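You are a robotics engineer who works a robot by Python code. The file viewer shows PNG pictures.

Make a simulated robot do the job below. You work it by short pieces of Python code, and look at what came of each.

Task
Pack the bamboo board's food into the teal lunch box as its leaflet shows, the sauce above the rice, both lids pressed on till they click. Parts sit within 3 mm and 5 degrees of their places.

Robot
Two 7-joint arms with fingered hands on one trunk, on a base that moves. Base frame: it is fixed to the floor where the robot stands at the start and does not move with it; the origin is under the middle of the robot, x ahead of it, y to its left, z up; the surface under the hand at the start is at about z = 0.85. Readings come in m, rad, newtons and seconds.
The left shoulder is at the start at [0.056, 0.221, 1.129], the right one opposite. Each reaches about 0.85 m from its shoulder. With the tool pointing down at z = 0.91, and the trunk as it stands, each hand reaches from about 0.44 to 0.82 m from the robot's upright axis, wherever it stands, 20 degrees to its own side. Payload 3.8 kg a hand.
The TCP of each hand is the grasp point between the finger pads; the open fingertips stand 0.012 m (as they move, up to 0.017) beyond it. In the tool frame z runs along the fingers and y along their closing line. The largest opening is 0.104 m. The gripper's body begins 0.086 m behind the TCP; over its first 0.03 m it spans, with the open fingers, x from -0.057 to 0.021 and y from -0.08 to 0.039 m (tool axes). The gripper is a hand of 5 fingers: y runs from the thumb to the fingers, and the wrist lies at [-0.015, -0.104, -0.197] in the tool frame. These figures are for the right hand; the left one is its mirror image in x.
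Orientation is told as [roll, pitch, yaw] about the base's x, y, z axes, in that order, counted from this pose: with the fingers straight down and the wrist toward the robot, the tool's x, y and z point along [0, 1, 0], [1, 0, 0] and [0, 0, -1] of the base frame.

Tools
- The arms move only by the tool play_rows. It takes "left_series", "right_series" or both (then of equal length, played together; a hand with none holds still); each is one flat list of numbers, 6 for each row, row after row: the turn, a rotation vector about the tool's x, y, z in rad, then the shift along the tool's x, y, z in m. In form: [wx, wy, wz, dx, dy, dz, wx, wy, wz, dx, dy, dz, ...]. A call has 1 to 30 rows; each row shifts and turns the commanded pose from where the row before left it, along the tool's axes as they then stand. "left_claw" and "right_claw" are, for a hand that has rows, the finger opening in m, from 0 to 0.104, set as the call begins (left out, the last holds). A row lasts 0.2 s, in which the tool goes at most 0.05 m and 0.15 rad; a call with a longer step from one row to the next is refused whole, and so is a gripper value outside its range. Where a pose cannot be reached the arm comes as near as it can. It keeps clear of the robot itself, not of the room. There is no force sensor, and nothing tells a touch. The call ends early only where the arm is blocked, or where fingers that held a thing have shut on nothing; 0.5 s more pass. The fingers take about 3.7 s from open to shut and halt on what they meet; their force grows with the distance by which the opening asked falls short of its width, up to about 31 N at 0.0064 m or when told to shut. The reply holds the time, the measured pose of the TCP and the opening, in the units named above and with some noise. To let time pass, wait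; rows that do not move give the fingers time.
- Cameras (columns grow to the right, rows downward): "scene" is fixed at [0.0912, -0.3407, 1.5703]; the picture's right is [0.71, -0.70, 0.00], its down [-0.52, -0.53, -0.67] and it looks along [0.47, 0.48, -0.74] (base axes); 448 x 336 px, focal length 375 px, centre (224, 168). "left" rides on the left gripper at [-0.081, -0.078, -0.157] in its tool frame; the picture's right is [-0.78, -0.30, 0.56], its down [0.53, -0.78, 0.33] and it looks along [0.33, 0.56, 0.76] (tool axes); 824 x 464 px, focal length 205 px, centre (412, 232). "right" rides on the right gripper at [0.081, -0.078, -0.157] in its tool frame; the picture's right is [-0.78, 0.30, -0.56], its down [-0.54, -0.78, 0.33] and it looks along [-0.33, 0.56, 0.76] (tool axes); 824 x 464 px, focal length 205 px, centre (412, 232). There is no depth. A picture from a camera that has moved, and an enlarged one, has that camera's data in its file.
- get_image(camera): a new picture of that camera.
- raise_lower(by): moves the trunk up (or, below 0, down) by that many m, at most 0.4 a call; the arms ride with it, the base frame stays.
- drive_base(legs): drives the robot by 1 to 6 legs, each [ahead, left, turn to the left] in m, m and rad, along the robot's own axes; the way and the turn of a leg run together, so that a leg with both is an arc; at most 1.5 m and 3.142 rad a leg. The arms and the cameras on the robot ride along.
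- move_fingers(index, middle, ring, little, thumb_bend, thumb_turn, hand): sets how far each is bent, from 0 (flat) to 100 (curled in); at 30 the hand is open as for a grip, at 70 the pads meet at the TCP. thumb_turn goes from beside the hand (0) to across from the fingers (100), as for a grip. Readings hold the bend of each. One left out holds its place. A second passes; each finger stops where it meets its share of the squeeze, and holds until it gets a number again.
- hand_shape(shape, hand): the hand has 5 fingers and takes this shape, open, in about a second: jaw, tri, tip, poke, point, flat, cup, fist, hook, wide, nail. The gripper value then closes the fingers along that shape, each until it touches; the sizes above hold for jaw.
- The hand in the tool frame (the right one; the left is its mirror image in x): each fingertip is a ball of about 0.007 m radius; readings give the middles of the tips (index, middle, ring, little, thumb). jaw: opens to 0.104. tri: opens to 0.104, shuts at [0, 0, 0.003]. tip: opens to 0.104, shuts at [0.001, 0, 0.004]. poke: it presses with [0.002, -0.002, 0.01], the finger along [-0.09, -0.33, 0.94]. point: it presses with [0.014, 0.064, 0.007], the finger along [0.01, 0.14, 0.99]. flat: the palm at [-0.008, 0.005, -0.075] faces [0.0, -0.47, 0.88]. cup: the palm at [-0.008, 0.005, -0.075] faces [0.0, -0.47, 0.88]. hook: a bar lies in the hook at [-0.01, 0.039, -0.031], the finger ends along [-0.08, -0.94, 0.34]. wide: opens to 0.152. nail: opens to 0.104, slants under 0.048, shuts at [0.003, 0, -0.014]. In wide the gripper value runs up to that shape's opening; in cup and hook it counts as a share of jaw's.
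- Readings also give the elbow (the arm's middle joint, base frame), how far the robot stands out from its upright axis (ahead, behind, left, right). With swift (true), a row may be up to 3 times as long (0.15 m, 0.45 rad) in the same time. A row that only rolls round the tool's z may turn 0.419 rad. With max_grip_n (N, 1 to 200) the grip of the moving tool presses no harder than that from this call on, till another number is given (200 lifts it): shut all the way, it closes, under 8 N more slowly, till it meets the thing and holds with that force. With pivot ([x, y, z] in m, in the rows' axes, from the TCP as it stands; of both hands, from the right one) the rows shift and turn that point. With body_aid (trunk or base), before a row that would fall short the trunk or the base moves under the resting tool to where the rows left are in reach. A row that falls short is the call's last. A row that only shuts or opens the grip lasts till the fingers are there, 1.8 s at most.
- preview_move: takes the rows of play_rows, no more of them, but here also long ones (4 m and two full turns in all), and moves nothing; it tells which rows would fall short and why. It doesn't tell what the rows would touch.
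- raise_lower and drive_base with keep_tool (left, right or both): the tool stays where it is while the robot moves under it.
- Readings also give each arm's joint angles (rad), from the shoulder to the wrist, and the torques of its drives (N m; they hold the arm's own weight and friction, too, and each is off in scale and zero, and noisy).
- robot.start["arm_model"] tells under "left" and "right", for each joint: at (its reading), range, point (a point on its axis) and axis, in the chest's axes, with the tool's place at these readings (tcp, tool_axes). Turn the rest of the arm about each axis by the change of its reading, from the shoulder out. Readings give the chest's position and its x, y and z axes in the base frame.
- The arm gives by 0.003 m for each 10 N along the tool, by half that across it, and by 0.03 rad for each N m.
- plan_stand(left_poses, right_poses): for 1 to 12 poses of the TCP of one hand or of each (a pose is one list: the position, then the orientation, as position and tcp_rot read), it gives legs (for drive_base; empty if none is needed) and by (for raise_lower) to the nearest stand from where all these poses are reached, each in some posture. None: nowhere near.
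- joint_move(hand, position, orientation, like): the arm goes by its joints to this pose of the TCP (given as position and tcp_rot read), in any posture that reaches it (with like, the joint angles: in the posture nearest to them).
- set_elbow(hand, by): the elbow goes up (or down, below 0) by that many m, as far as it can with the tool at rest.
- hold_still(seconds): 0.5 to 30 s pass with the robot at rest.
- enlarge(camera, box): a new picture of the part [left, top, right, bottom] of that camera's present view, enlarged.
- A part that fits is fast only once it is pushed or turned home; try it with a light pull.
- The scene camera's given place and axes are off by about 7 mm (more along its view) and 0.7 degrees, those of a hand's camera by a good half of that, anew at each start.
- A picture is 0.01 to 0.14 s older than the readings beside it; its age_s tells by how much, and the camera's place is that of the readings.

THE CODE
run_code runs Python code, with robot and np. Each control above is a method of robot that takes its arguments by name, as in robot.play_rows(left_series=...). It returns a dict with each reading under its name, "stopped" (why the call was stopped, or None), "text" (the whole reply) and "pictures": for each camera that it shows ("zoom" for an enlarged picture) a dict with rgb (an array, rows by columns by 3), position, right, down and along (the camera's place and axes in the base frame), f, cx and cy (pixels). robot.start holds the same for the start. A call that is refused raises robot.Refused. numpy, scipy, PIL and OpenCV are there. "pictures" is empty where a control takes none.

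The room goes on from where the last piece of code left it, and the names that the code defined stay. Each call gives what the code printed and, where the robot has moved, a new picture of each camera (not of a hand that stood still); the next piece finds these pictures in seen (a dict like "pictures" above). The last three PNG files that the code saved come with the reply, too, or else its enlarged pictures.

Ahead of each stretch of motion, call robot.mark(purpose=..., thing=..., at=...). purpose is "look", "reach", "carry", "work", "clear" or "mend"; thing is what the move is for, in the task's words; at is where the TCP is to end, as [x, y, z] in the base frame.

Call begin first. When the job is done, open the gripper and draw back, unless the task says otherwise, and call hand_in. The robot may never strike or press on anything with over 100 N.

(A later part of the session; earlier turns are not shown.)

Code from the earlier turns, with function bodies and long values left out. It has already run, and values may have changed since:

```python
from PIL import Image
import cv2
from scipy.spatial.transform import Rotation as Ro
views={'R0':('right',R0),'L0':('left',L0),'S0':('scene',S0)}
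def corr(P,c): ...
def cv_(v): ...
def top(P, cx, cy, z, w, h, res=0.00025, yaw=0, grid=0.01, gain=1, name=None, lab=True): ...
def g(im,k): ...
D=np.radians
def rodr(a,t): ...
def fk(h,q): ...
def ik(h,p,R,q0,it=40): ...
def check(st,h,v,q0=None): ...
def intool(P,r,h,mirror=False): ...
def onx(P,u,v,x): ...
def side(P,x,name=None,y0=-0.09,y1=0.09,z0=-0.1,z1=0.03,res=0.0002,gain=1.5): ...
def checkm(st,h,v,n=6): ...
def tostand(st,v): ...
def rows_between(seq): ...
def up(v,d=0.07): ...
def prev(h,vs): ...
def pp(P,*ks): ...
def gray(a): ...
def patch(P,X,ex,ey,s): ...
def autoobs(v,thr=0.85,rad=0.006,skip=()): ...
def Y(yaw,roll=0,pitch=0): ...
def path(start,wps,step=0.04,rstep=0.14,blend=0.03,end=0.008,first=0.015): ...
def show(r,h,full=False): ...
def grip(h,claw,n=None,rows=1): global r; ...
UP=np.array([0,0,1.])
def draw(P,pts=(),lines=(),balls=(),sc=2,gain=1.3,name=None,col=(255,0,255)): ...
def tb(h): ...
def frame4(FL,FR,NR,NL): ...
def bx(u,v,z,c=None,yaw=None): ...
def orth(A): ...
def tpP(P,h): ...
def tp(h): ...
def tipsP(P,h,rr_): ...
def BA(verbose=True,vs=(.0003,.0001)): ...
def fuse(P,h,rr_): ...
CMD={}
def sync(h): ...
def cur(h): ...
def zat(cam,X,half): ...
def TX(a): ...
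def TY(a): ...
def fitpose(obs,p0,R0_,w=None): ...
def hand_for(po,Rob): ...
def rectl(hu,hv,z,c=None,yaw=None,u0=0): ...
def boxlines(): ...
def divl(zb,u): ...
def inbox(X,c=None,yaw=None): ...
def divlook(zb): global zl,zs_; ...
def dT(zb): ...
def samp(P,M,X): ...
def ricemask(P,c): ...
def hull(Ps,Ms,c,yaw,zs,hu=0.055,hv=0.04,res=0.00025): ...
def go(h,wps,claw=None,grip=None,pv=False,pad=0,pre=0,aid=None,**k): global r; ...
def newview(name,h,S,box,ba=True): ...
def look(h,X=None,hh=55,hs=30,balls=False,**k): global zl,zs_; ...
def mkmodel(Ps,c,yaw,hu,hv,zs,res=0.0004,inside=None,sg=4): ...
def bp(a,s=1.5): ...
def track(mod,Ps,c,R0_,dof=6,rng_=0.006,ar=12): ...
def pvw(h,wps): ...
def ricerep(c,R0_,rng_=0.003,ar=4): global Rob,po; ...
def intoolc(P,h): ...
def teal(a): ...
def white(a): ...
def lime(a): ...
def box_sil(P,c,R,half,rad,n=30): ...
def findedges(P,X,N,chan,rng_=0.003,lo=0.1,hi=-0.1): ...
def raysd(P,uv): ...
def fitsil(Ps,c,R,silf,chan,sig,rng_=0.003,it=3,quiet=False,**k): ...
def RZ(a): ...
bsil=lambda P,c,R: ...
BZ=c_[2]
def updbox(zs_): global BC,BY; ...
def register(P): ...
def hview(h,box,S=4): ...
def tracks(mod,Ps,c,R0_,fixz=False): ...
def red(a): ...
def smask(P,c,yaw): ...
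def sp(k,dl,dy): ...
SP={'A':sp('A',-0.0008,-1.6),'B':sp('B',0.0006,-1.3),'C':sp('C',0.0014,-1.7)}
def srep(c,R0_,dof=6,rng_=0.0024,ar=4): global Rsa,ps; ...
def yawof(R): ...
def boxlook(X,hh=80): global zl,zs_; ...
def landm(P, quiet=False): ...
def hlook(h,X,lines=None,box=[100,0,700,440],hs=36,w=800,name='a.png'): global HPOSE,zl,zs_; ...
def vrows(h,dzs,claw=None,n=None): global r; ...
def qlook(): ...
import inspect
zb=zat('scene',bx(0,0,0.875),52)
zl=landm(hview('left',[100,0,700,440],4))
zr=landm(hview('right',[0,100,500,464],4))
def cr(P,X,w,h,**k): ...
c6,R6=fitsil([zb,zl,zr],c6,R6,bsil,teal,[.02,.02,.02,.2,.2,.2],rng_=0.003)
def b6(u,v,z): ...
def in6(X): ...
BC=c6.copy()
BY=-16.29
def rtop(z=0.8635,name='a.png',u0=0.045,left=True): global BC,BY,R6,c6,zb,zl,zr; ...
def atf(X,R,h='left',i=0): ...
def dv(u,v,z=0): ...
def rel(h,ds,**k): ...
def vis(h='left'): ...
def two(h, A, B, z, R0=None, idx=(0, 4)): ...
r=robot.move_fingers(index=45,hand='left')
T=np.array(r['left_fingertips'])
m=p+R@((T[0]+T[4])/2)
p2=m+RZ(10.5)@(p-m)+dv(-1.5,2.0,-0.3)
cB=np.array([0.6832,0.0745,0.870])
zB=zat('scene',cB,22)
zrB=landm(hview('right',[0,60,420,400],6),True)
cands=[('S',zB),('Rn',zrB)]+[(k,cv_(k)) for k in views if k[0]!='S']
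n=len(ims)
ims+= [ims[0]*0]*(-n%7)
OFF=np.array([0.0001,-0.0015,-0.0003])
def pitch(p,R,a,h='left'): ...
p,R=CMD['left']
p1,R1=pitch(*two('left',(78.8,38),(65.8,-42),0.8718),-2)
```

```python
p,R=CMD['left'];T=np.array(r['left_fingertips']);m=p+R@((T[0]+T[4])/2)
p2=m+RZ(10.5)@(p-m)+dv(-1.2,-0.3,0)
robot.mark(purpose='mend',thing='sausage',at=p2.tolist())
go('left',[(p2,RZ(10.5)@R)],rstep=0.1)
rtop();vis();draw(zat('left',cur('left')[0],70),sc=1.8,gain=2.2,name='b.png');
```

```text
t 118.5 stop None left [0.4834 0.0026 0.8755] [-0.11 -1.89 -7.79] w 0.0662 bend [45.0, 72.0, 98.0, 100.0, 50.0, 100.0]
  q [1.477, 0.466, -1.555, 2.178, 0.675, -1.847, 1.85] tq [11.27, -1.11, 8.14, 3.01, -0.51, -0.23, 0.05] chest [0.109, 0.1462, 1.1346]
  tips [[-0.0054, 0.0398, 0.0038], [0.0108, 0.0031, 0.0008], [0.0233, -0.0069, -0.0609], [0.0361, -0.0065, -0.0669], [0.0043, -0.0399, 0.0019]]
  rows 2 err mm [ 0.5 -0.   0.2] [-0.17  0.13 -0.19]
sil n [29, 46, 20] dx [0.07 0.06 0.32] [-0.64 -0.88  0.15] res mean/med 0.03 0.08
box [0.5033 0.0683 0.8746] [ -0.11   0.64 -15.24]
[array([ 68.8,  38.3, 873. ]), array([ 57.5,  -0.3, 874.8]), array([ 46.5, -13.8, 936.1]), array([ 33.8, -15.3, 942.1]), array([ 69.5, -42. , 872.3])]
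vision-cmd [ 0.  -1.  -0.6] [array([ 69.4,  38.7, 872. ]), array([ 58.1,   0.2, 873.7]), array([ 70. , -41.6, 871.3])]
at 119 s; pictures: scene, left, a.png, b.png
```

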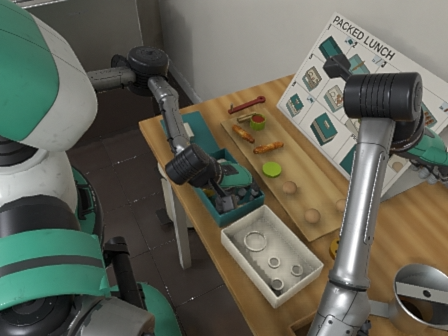

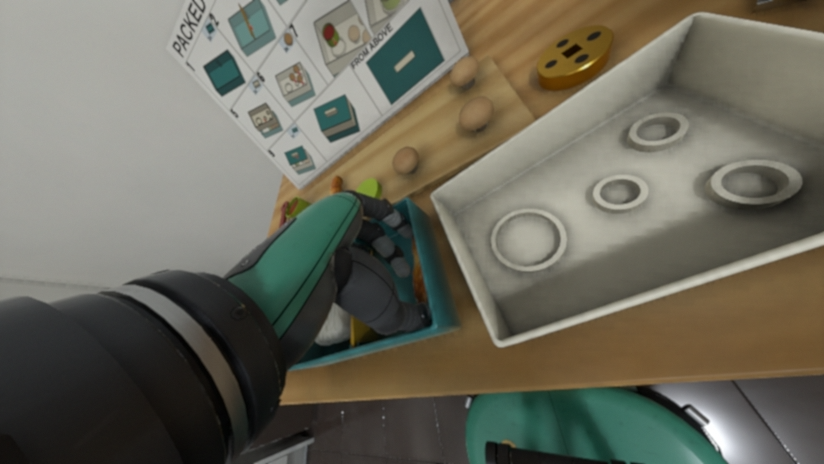

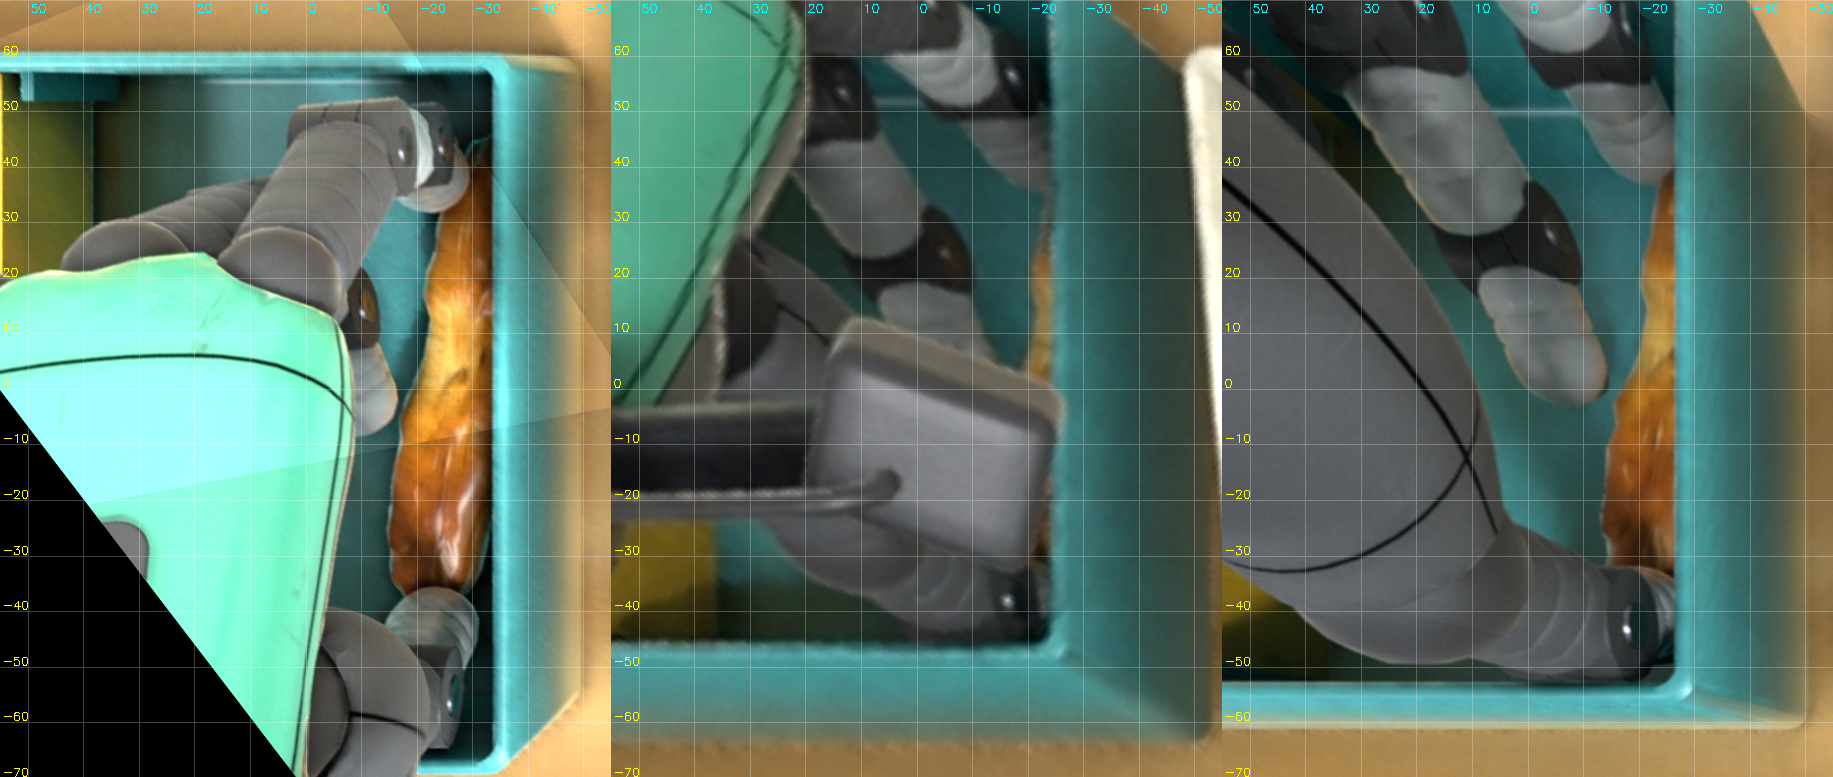

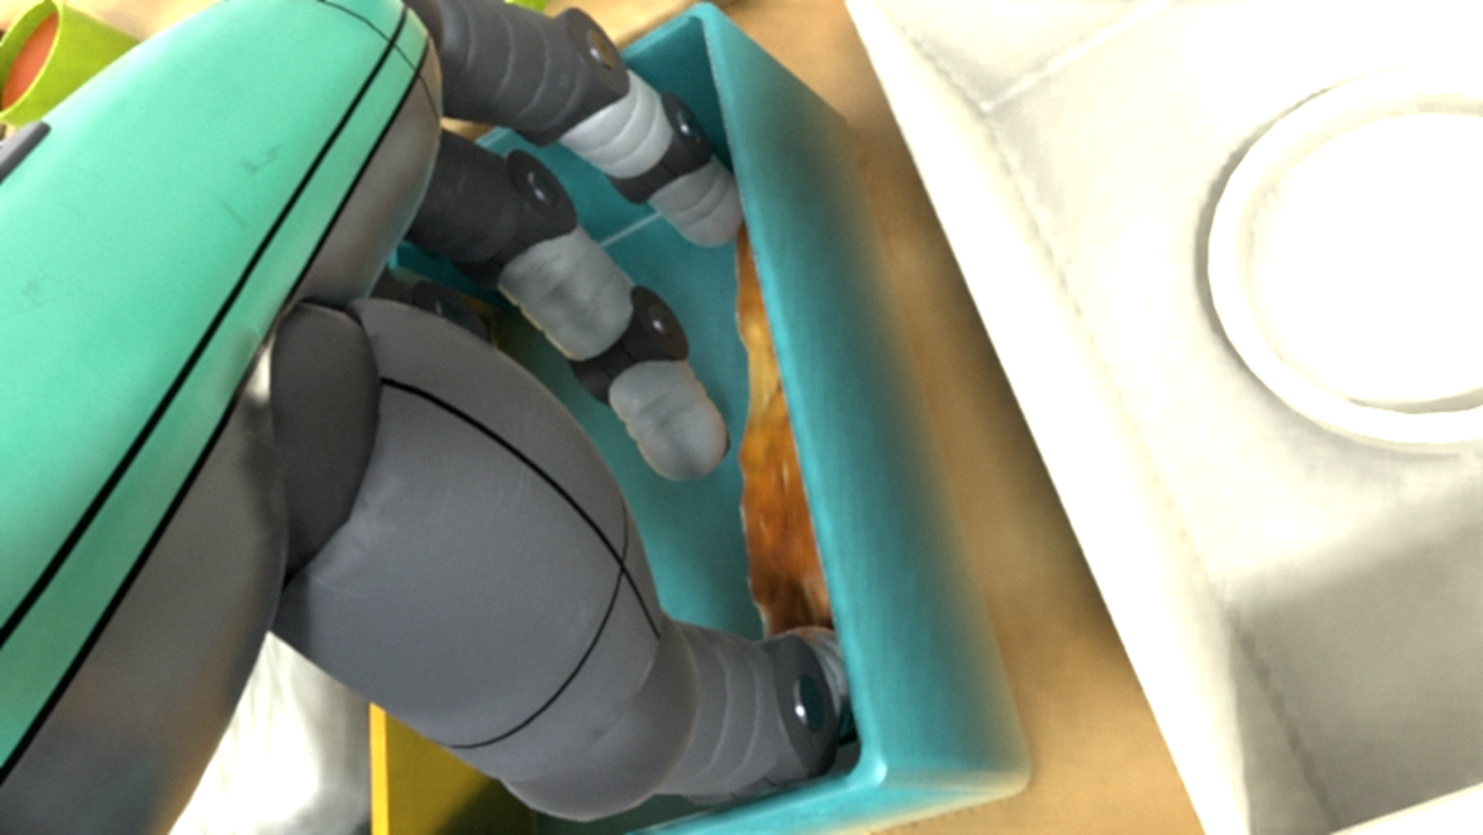

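```python
p,R=CMD['left']
Rn=Y(BY-6.8);pn=bx(0.0735,0.0018,0.908)
robot.mark(purpose='mend',thing='sausage',at=pn.tolist())
go('left',[(p+UP*0.012,R),(pn-OFF,Rn)],step=0.015,blend=0.005,first=0.012,end=0.008)
grip('left',0.080,2)
rtop();vis();
```

```text
t 119.7 stop None left [ 0.4852 -0.0037  0.9101] [ -0.17   0.06 -22.23] w 0.0656 bend [45.0, 72.0, 98.0, 100.0, 50.0, 100.0]
  q [1.553, 0.548, -1.492, 2.222, 0.791, -1.691, 1.597] tq [12.73, -0.32, 9.42, 1.96, -0.67, -0.17, 0.06] chest [0.1091, 0.1466, 1.1345]
  tips [[-0.0054, 0.0398, 0.0038], [0.0108, 0.0031, 0.0008], [0.0233, -0.0069, -0.0609], [0.0361, -0.0065, -0.0669], [0.0034, -0.039, 0.0021]]
  rows 4 err mm [-0.3 -2.5  1.1] [-0.12  0.06 -0.13]
t 120.5 stop None left [ 0.4852 -0.0038  0.9099] [ -0.29  -0.06 -21.89] w 0.0785 bend [39.0, 93.0, 96.0, 97.0, 40.0, 99.0]
  q [1.552, 0.548, -1.491, 2.22, 0.789, -1.691, 1.6] tq [12.21, 0.36, 8.43, 2.05, -0.73, -0.22, 0.04] chest [0.109, 0.1464, 1.1345]
  tips [[0.0, 0.0471, 0.0037], [0.0081, -0.0043, -0.0467], [0.0249, -0.0073, -0.0559], [0.0371, -0.0081, -0.0629], [0.0, -0.0482, 0.0031]]
sil n [18, 49, 22] dx [ 0.06 -0.06  1.68] [ 1.2  -0.65 -0.17] res mean/med 0.14 0.11
box [0.5034 0.0682 0.8763] [  1.22   0.32 -15.4 ]
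[array([ 79.6,  48.4, 906.2]), array([ 65.5,  -1.8, 956.6]), array([ 48.4,  -2.9, 965.7]), array([ 36.2,  -2.3, 972.6]), array([ 68.8, -46.3, 906.8])]
vision-cmd [-0.4 -2.7  0.7] [array([ 80.2,  48.6, 905.4]), array([ 66.1,  -1.5, 955.7]), array([ 69.2, -46.1, 905.9])]
at 121 s; pictures: scene, left, a.png
```

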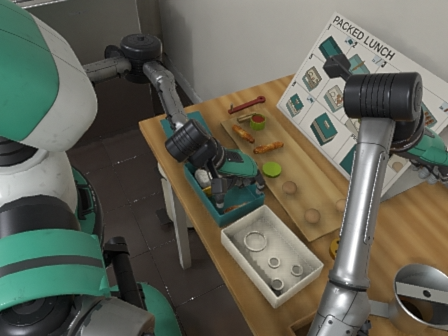

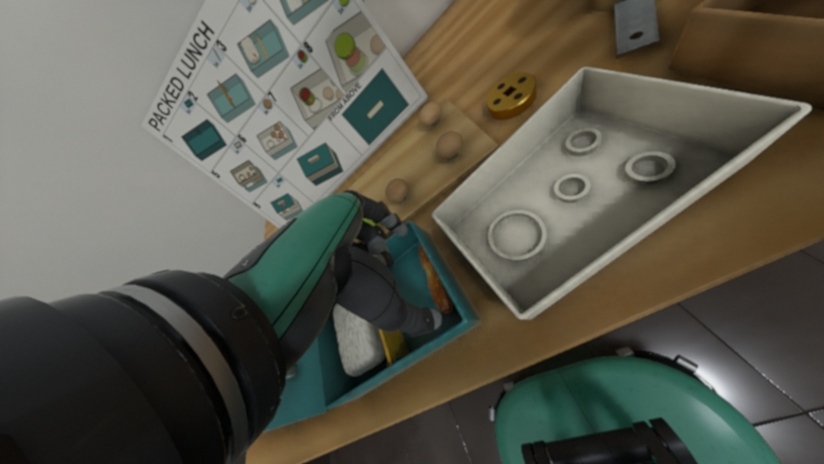

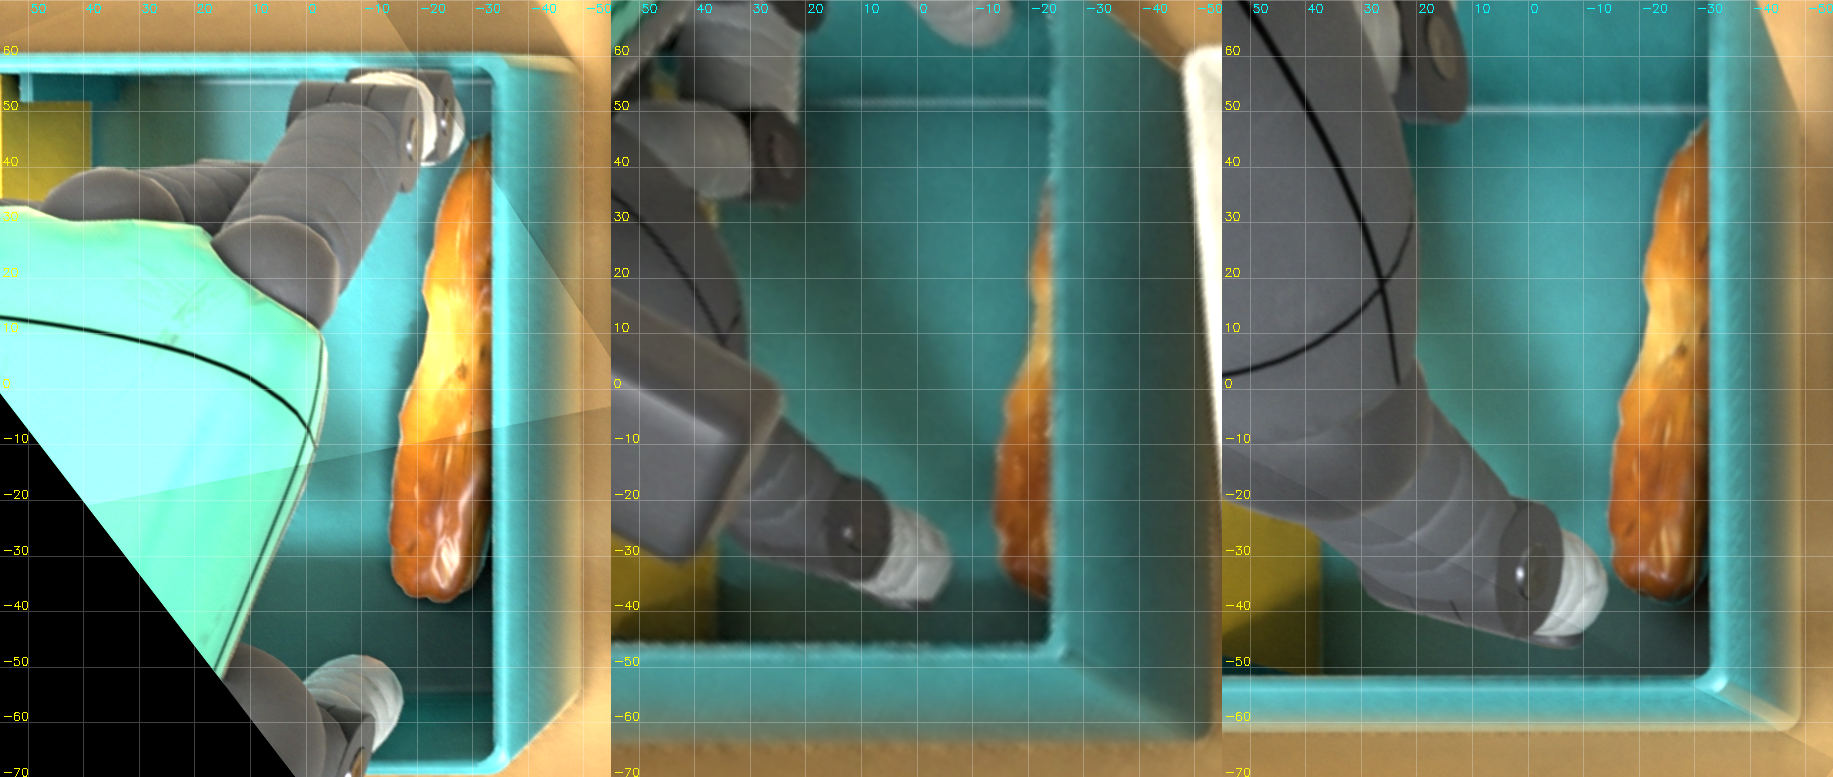

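```python
robot.mark(purpose='mend',thing='sausage',at=(CMD['left'][0]+dv(-1.6,0,-34)).tolist())
rel('left',[(-1.6,0,-3),(0,0,-30.5)],step=0.012,blend=0.002,first=0.005,end=0.003)
rtop();vis();
```

```text
t 122.0 stop None left [0.4855 0.0002 0.8737] [ -0.17  -0.29 -21.89] w 0.0786 bend [39.0, 93.0, 95.0, 96.0, 40.0, 99.0]
  q [1.492, 0.564, -1.552, 2.213, 0.691, -1.644, 1.616] tq [11.22, -0.29, 7.58, 2.83, -0.47, -0.18, 0.08] chest [0.1086, 0.1467, 1.1346]
  tips [[0.0, 0.0471, 0.0037], [0.0081, -0.0043, -0.0467], [0.0249, -0.0067, -0.0554], [0.0358, -0.0081, -0.0614], [0.0002, -0.0475, 0.0032]]
  rows 6 err mm [-0.5 -0.3 -0.6] [-0.26 -0.2   0.15]
sil n [20, 52, 22] dx [-0.36  0.14 -0.35] [0.12 2.02 0.48] res mean/med 0.07 0.22
box [0.503  0.0684 0.8759] [  0.81   2.3  -14.93]
[array([ 76.1,  47.4, 870.2]), array([ 61.7,  -2.9, 920.4]), array([ 44.7,  -3.3, 929. ]), array([ 33.6,  -3.4, 935. ]), array([ 64.4, -46.5, 870.3])]
vision-cmd [ 0.3 -1.2 -0.3] [array([ 77.4,  48.6, 871. ]), array([ 62.9,  -1.7, 921.1]), array([ 65.6, -45.2, 871. ])]
at 122 s; pictures: scene, left, a.png
```

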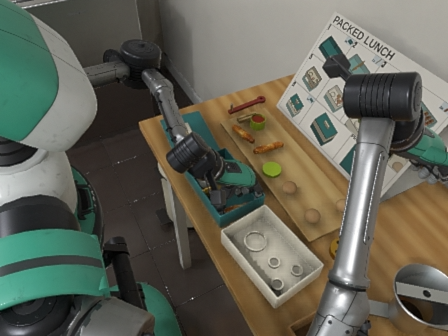

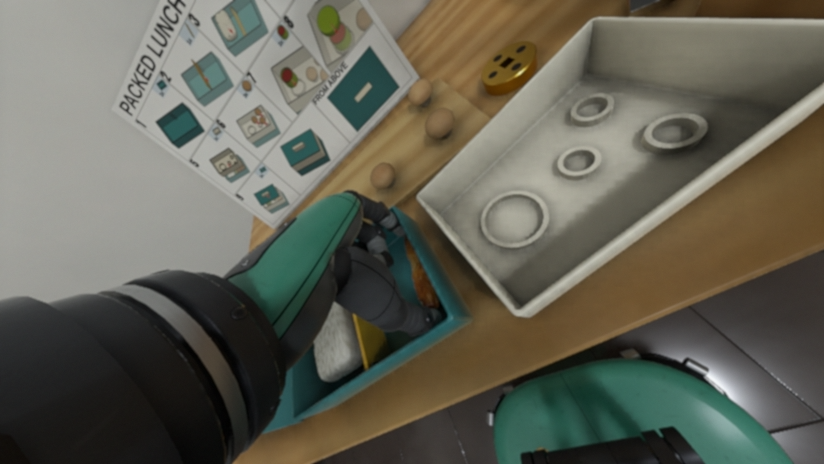

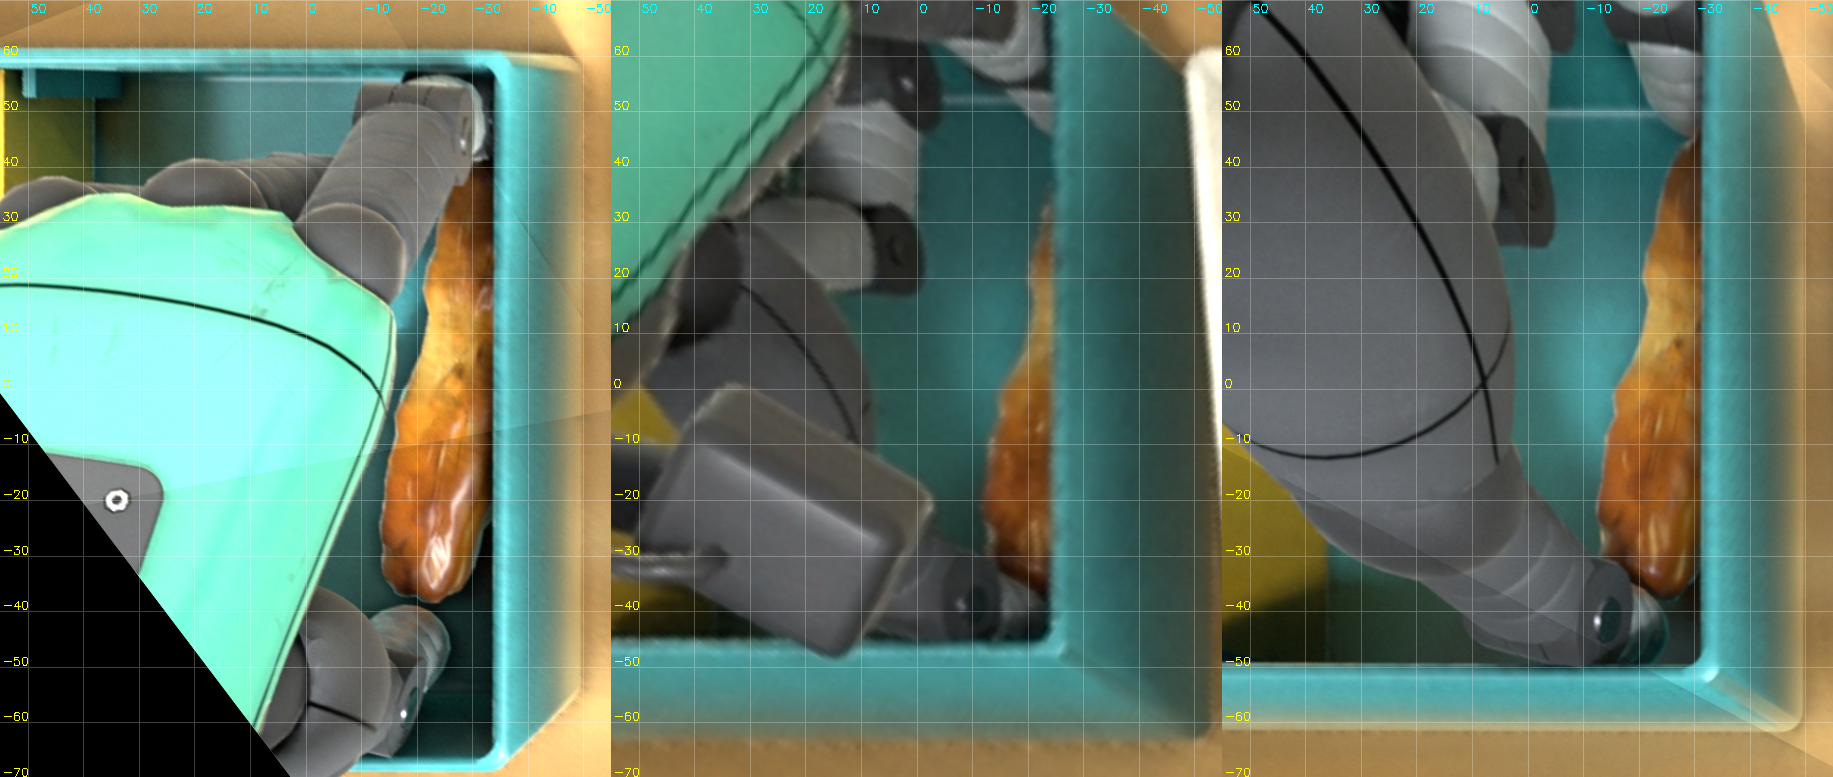

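```python
def rtop(z=0.8635,name='a.png',u0=0.045,left=True,free=False):
    global zl,zr,zb,c6,R6,BC,BY
    zb=zat('scene',bx(0,0,0.875),52);zr=landm(hview('right',[0,100,500,464],4),True);Ps=[zb,zr]
    if left: zl=landm(hview('left',[100,0,700,440],4),True);Ps.append(zl)
    c6,R6=fitsil(Ps,np.r_[BC[:2],BZ],RZ(BY),bsil,teal,[.02,.02,.02,.2,.2,.2] if free else [.02,.02,1e-6,1e-6,1e-6,.2],rng_=0.004,it=4)
    e=Ro.from_matrix(R6).as_euler('xyz',degrees=True);print('box',c6,e.round(2));BC=c6.copy();BY=e[2]
    X0=bx(u0,0,z)
    ims=[top(P,X0[0],X0[1],z,0.11,0.14,res=0.00018,yaw=D(BY),gain=g_) for P,g_ in zip([zr,zb]+Ps[2:],(2.2,1.6,1.8))]
    Image.fromarray(np.hstack(ims)).save(name)
rel('left',[(0.8,0,0.3)],claw=0.070,grip=1,pad=2)
rtop();vis();
```

```text
t 122.9 stop None left [ 0.4857 -0.0024  0.8753] [ -0.17  -0.23 -21.89] w 0.0737 bend [41.0, 94.0, 96.0, 97.0, 42.0, 99.0]
  q [1.492, 0.56, -1.552, 2.211, 0.693, -1.646, 1.618] tq [11.34, -0.7, 8.73, 2.48, -0.26, 0.07, 0.04] chest [0.109, 0.1466, 1.1345]
  tips [[0.0007, 0.0445, 0.0044], [0.0094, -0.0035, -0.0491], [0.025, -0.0067, -0.0568], [0.0375, -0.008, -0.063], [-0.0001, -0.0447, 0.0025]]
  rows 3 err mm [ 0.3 -1.5  0.2] [-0.24 -0.15  0.2 ]
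sil n [19, 49, 17] dx [ 0.49 -0.56 -0.  ] [-0.    0.   -0.23] res mean/med 0.04 0.15
box [0.5035 0.0678 0.8741] [ -0.     0.   -15.16]
vision-cmd [ 0.4 -1.2 -0.5] [array([ 76.4,  45.9, 870.4]), array([ 62. ,  -1. , 923.7]), array([ 66.8, -42.8, 871.9])]
at 123 s; pictures: scene, left, a.png
```

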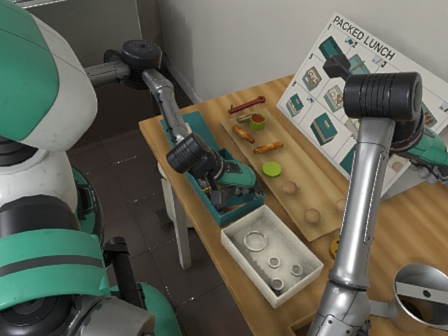

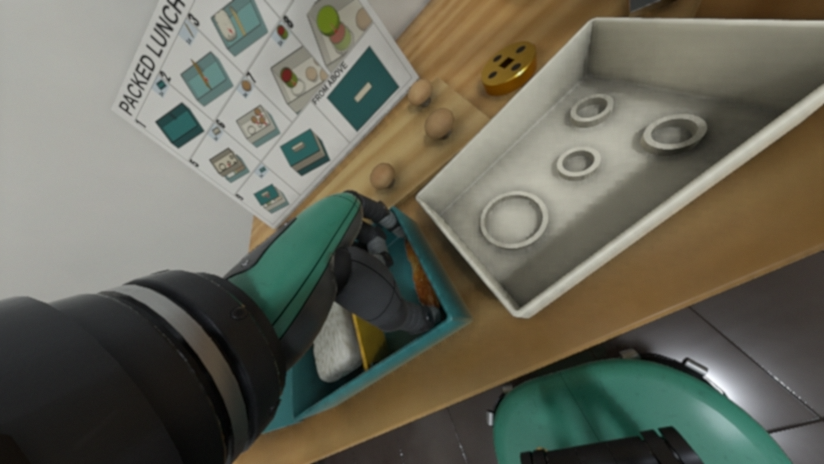

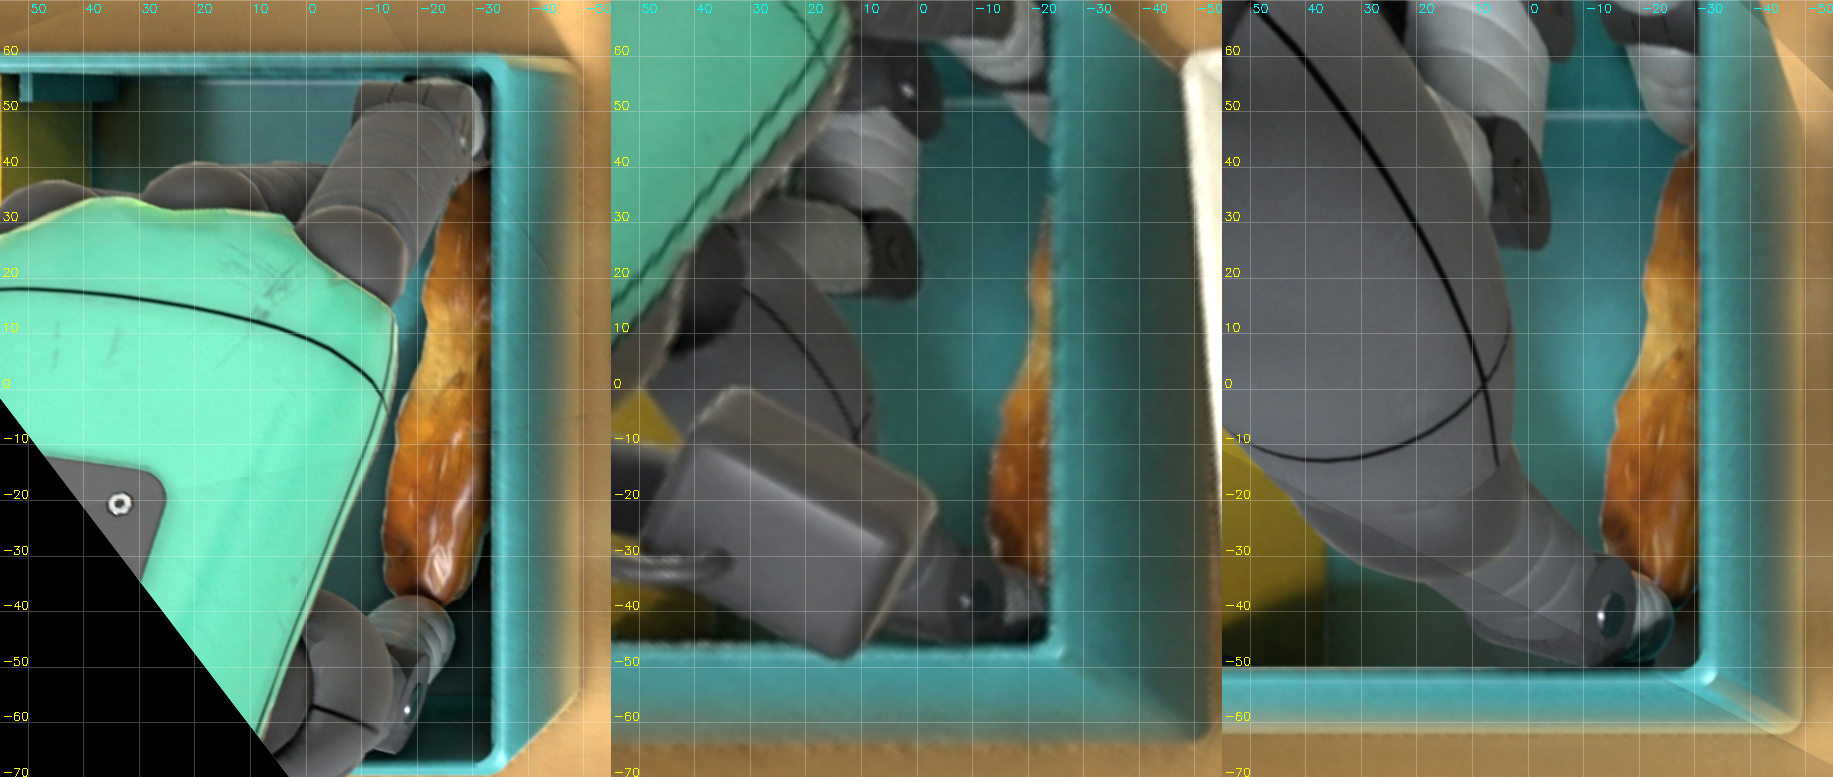

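```python
p,R=CMD['left']
go('left',[(p+dv(0.8,0.3,-3.2),RZ(-0.7)@R)],claw=0.0805,pre=1,step=0.002,first=0.002,end=0.002)
rtop();vis();draw(zat('left',cur('left')[0],70),sc=1.8,gain=2.2,name='b.png');
```

```text
t 124.5 stop None left [ 0.4854 -0.0028  0.873 ] [  0.06  -0.34 -22.63] w 0.0818 bend [38.0, 93.0, 95.0, 96.0, 38.0, 99.0]
  q [1.489, 0.56, -1.557, 2.211, 0.686, -1.637, 1.607] tq [10.18, -1.07, 6.65, 2.75, -0.06, 0.1, 0.03] chest [0.1087, 0.1456, 1.1356]
  tips [[0.0015, 0.0479, 0.0047], [0.0081, -0.004, -0.0466], [0.0252, -0.0068, -0.0555], [0.0377, -0.0087, -0.0624], [0.0002, -0.0481, 0.003]]
  rows 3 err mm [-0.2 -1.1  1.4] [-0.05 -0.33  0.13]
sil n [19, 48, 16] dx [-0.04 -0.26 -0.  ] [-0.    0.   -0.02] res mean/med 0.03 0.15
box [0.5035 0.0675 0.8741] [ -0.     0.   -15.18]
vision-cmd [-0.4 -0.6  0.7] [array([ 76.8,  48.7, 868.1]), array([ 63.5,  -2.2, 919.1]), array([ 65.7, -46.7, 869.3])]
at 124 s; pictures: scene, left, a.png, b.png
```

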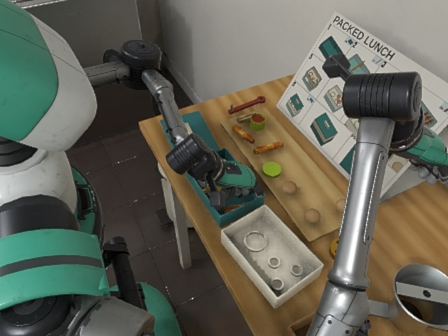

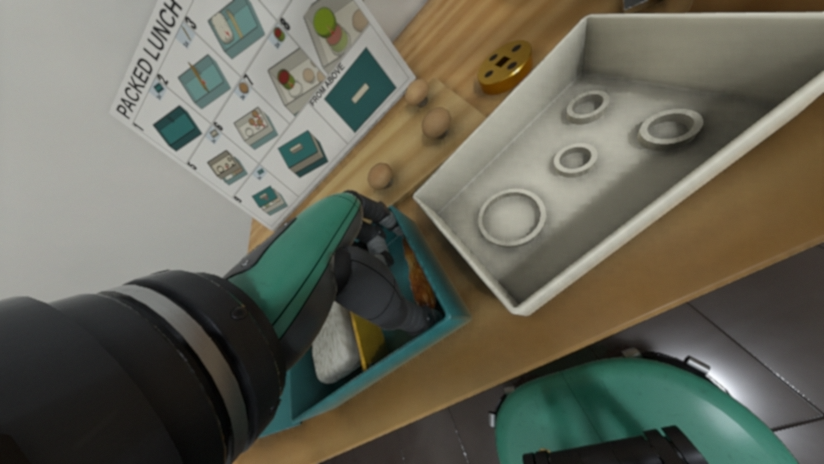

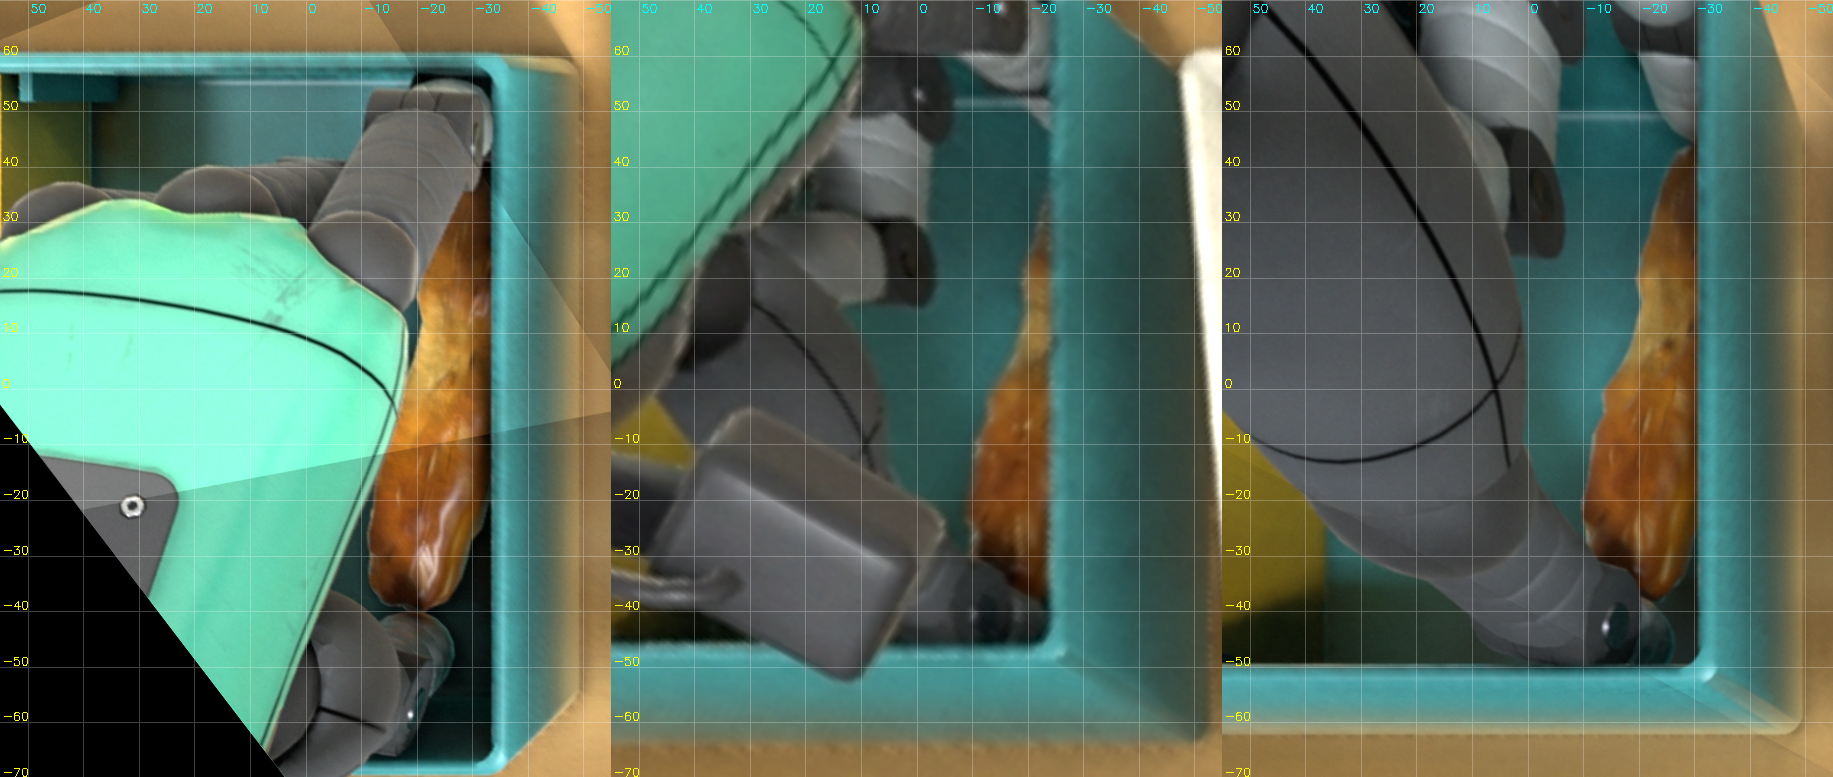

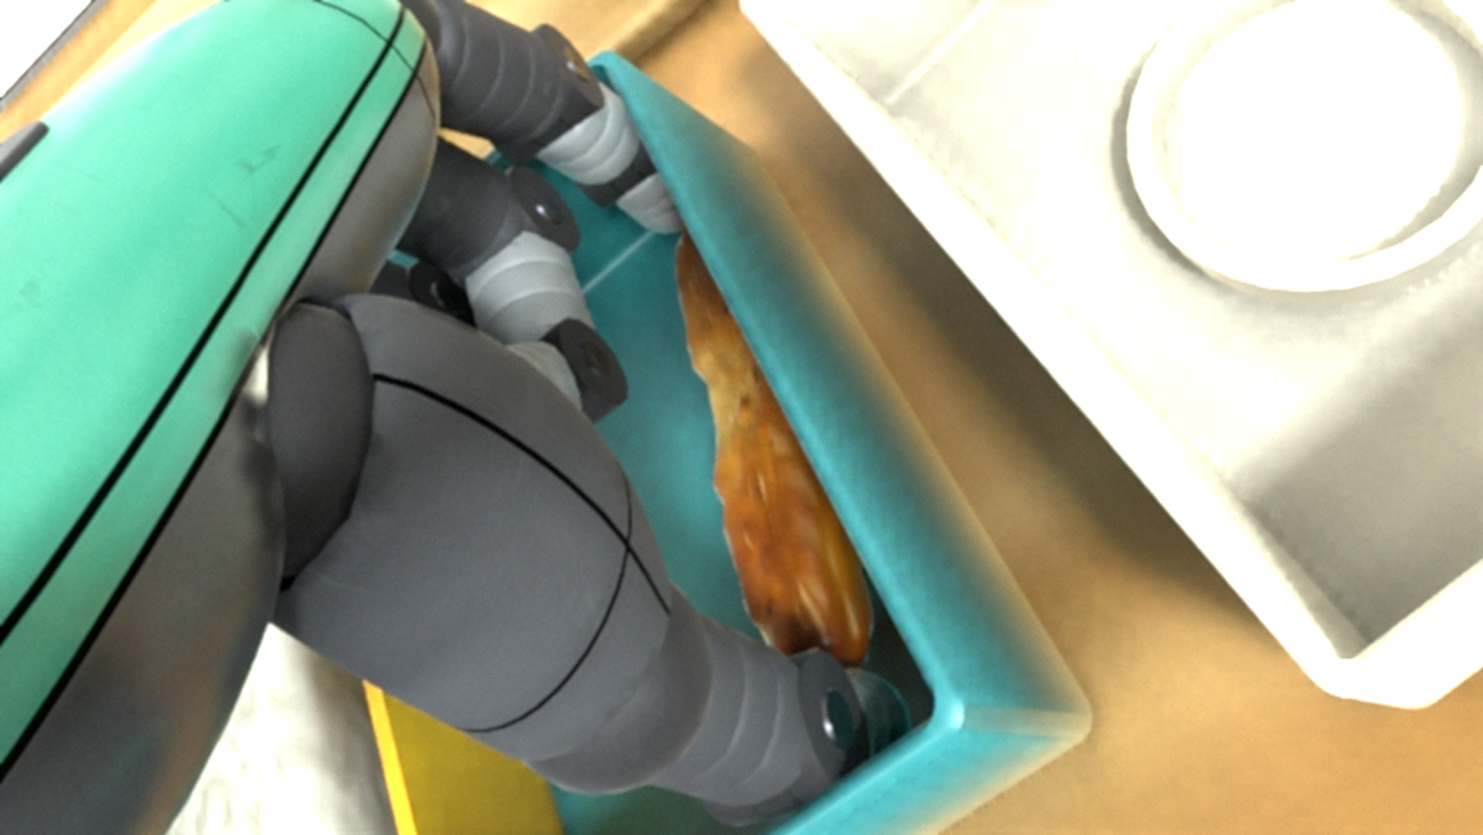

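```python
grip('left',0.070,2)
p,R=CMD['left']
p2=p+dv(-0.6,-0.3,2.8)
robot.mark(purpose='mend',thing='sausage',at=p2.tolist())
go('left',[(p+UP*0.0028,R),(p2,RZ(8)@R)],step=0.003,first=0.003,end=0.003,blend=0.0005,rstep=0.05)
rtop();vis();draw(zat('left',cur('left')[0],70),sc=1.8,gain=2.2,name='b.png');
```

```text
t 125.4 stop None left [ 0.4855 -0.003   0.873 ] [  0.06  -0.4  -22.57] w 0.0787 bend [39.0, 95.0, 97.0, 98.0, 41.0, 99.0]
  q [1.491, 0.56, -1.557, 2.211, 0.684, -1.637, 1.607] tq [9.89, -0.79, 6.42, 2.48, 0.1, 0.17, -0.03] chest [0.1089, 0.1455, 1.1356]
  tips [[0.0007, 0.0467, 0.0044], [0.0089, -0.0034, -0.0499], [0.0253, -0.0074, -0.0573], [0.0367, -0.0082, -0.0635], [-0.0001, -0.0456, 0.0033]]
t 126.7 stop None left [ 0.4854 -0.0013  0.8745] [  0.     0.   -14.84] w 0.0709 bend [42.0, 95.0, 97.0, 98.0, 43.0, 100.0]
  q [1.485, 0.51, -1.552, 2.18, 0.7, -1.737, 1.726] tq [12.32, -0.41, 8.68, 2.8, -0.81, -0.23, 0.03] chest [0.1079, 0.1455, 1.1366]
  tips [[0.0002, 0.0434, 0.0042], [0.0083, -0.0042, -0.0513], [0.0253, -0.0074, -0.0573], [0.0362, -0.0081, -0.0649], [0.0001, -0.0432, 0.0031]]
  rows 4 err mm [-0.4  0.1 -0.3] [ 0.1  -0.01 -0.09]
sil n [25, 46, 19] dx [ 0.06  0.34 -0.  ] [-0.    0.    0.06] res mean/med 0.03 0.15
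box [0.5035 0.0679 0.8741] [ -0.     0.   -15.12]
vision-cmd [-0.2 -0.5 -0.5] [array([ 71.3,  44.2, 870. ]), array([ 63.4,  -3.4, 925.5]), array([ 71.7, -42.4, 871.1])]
at 127 s; pictures: scene, left, a.png, b.png
```

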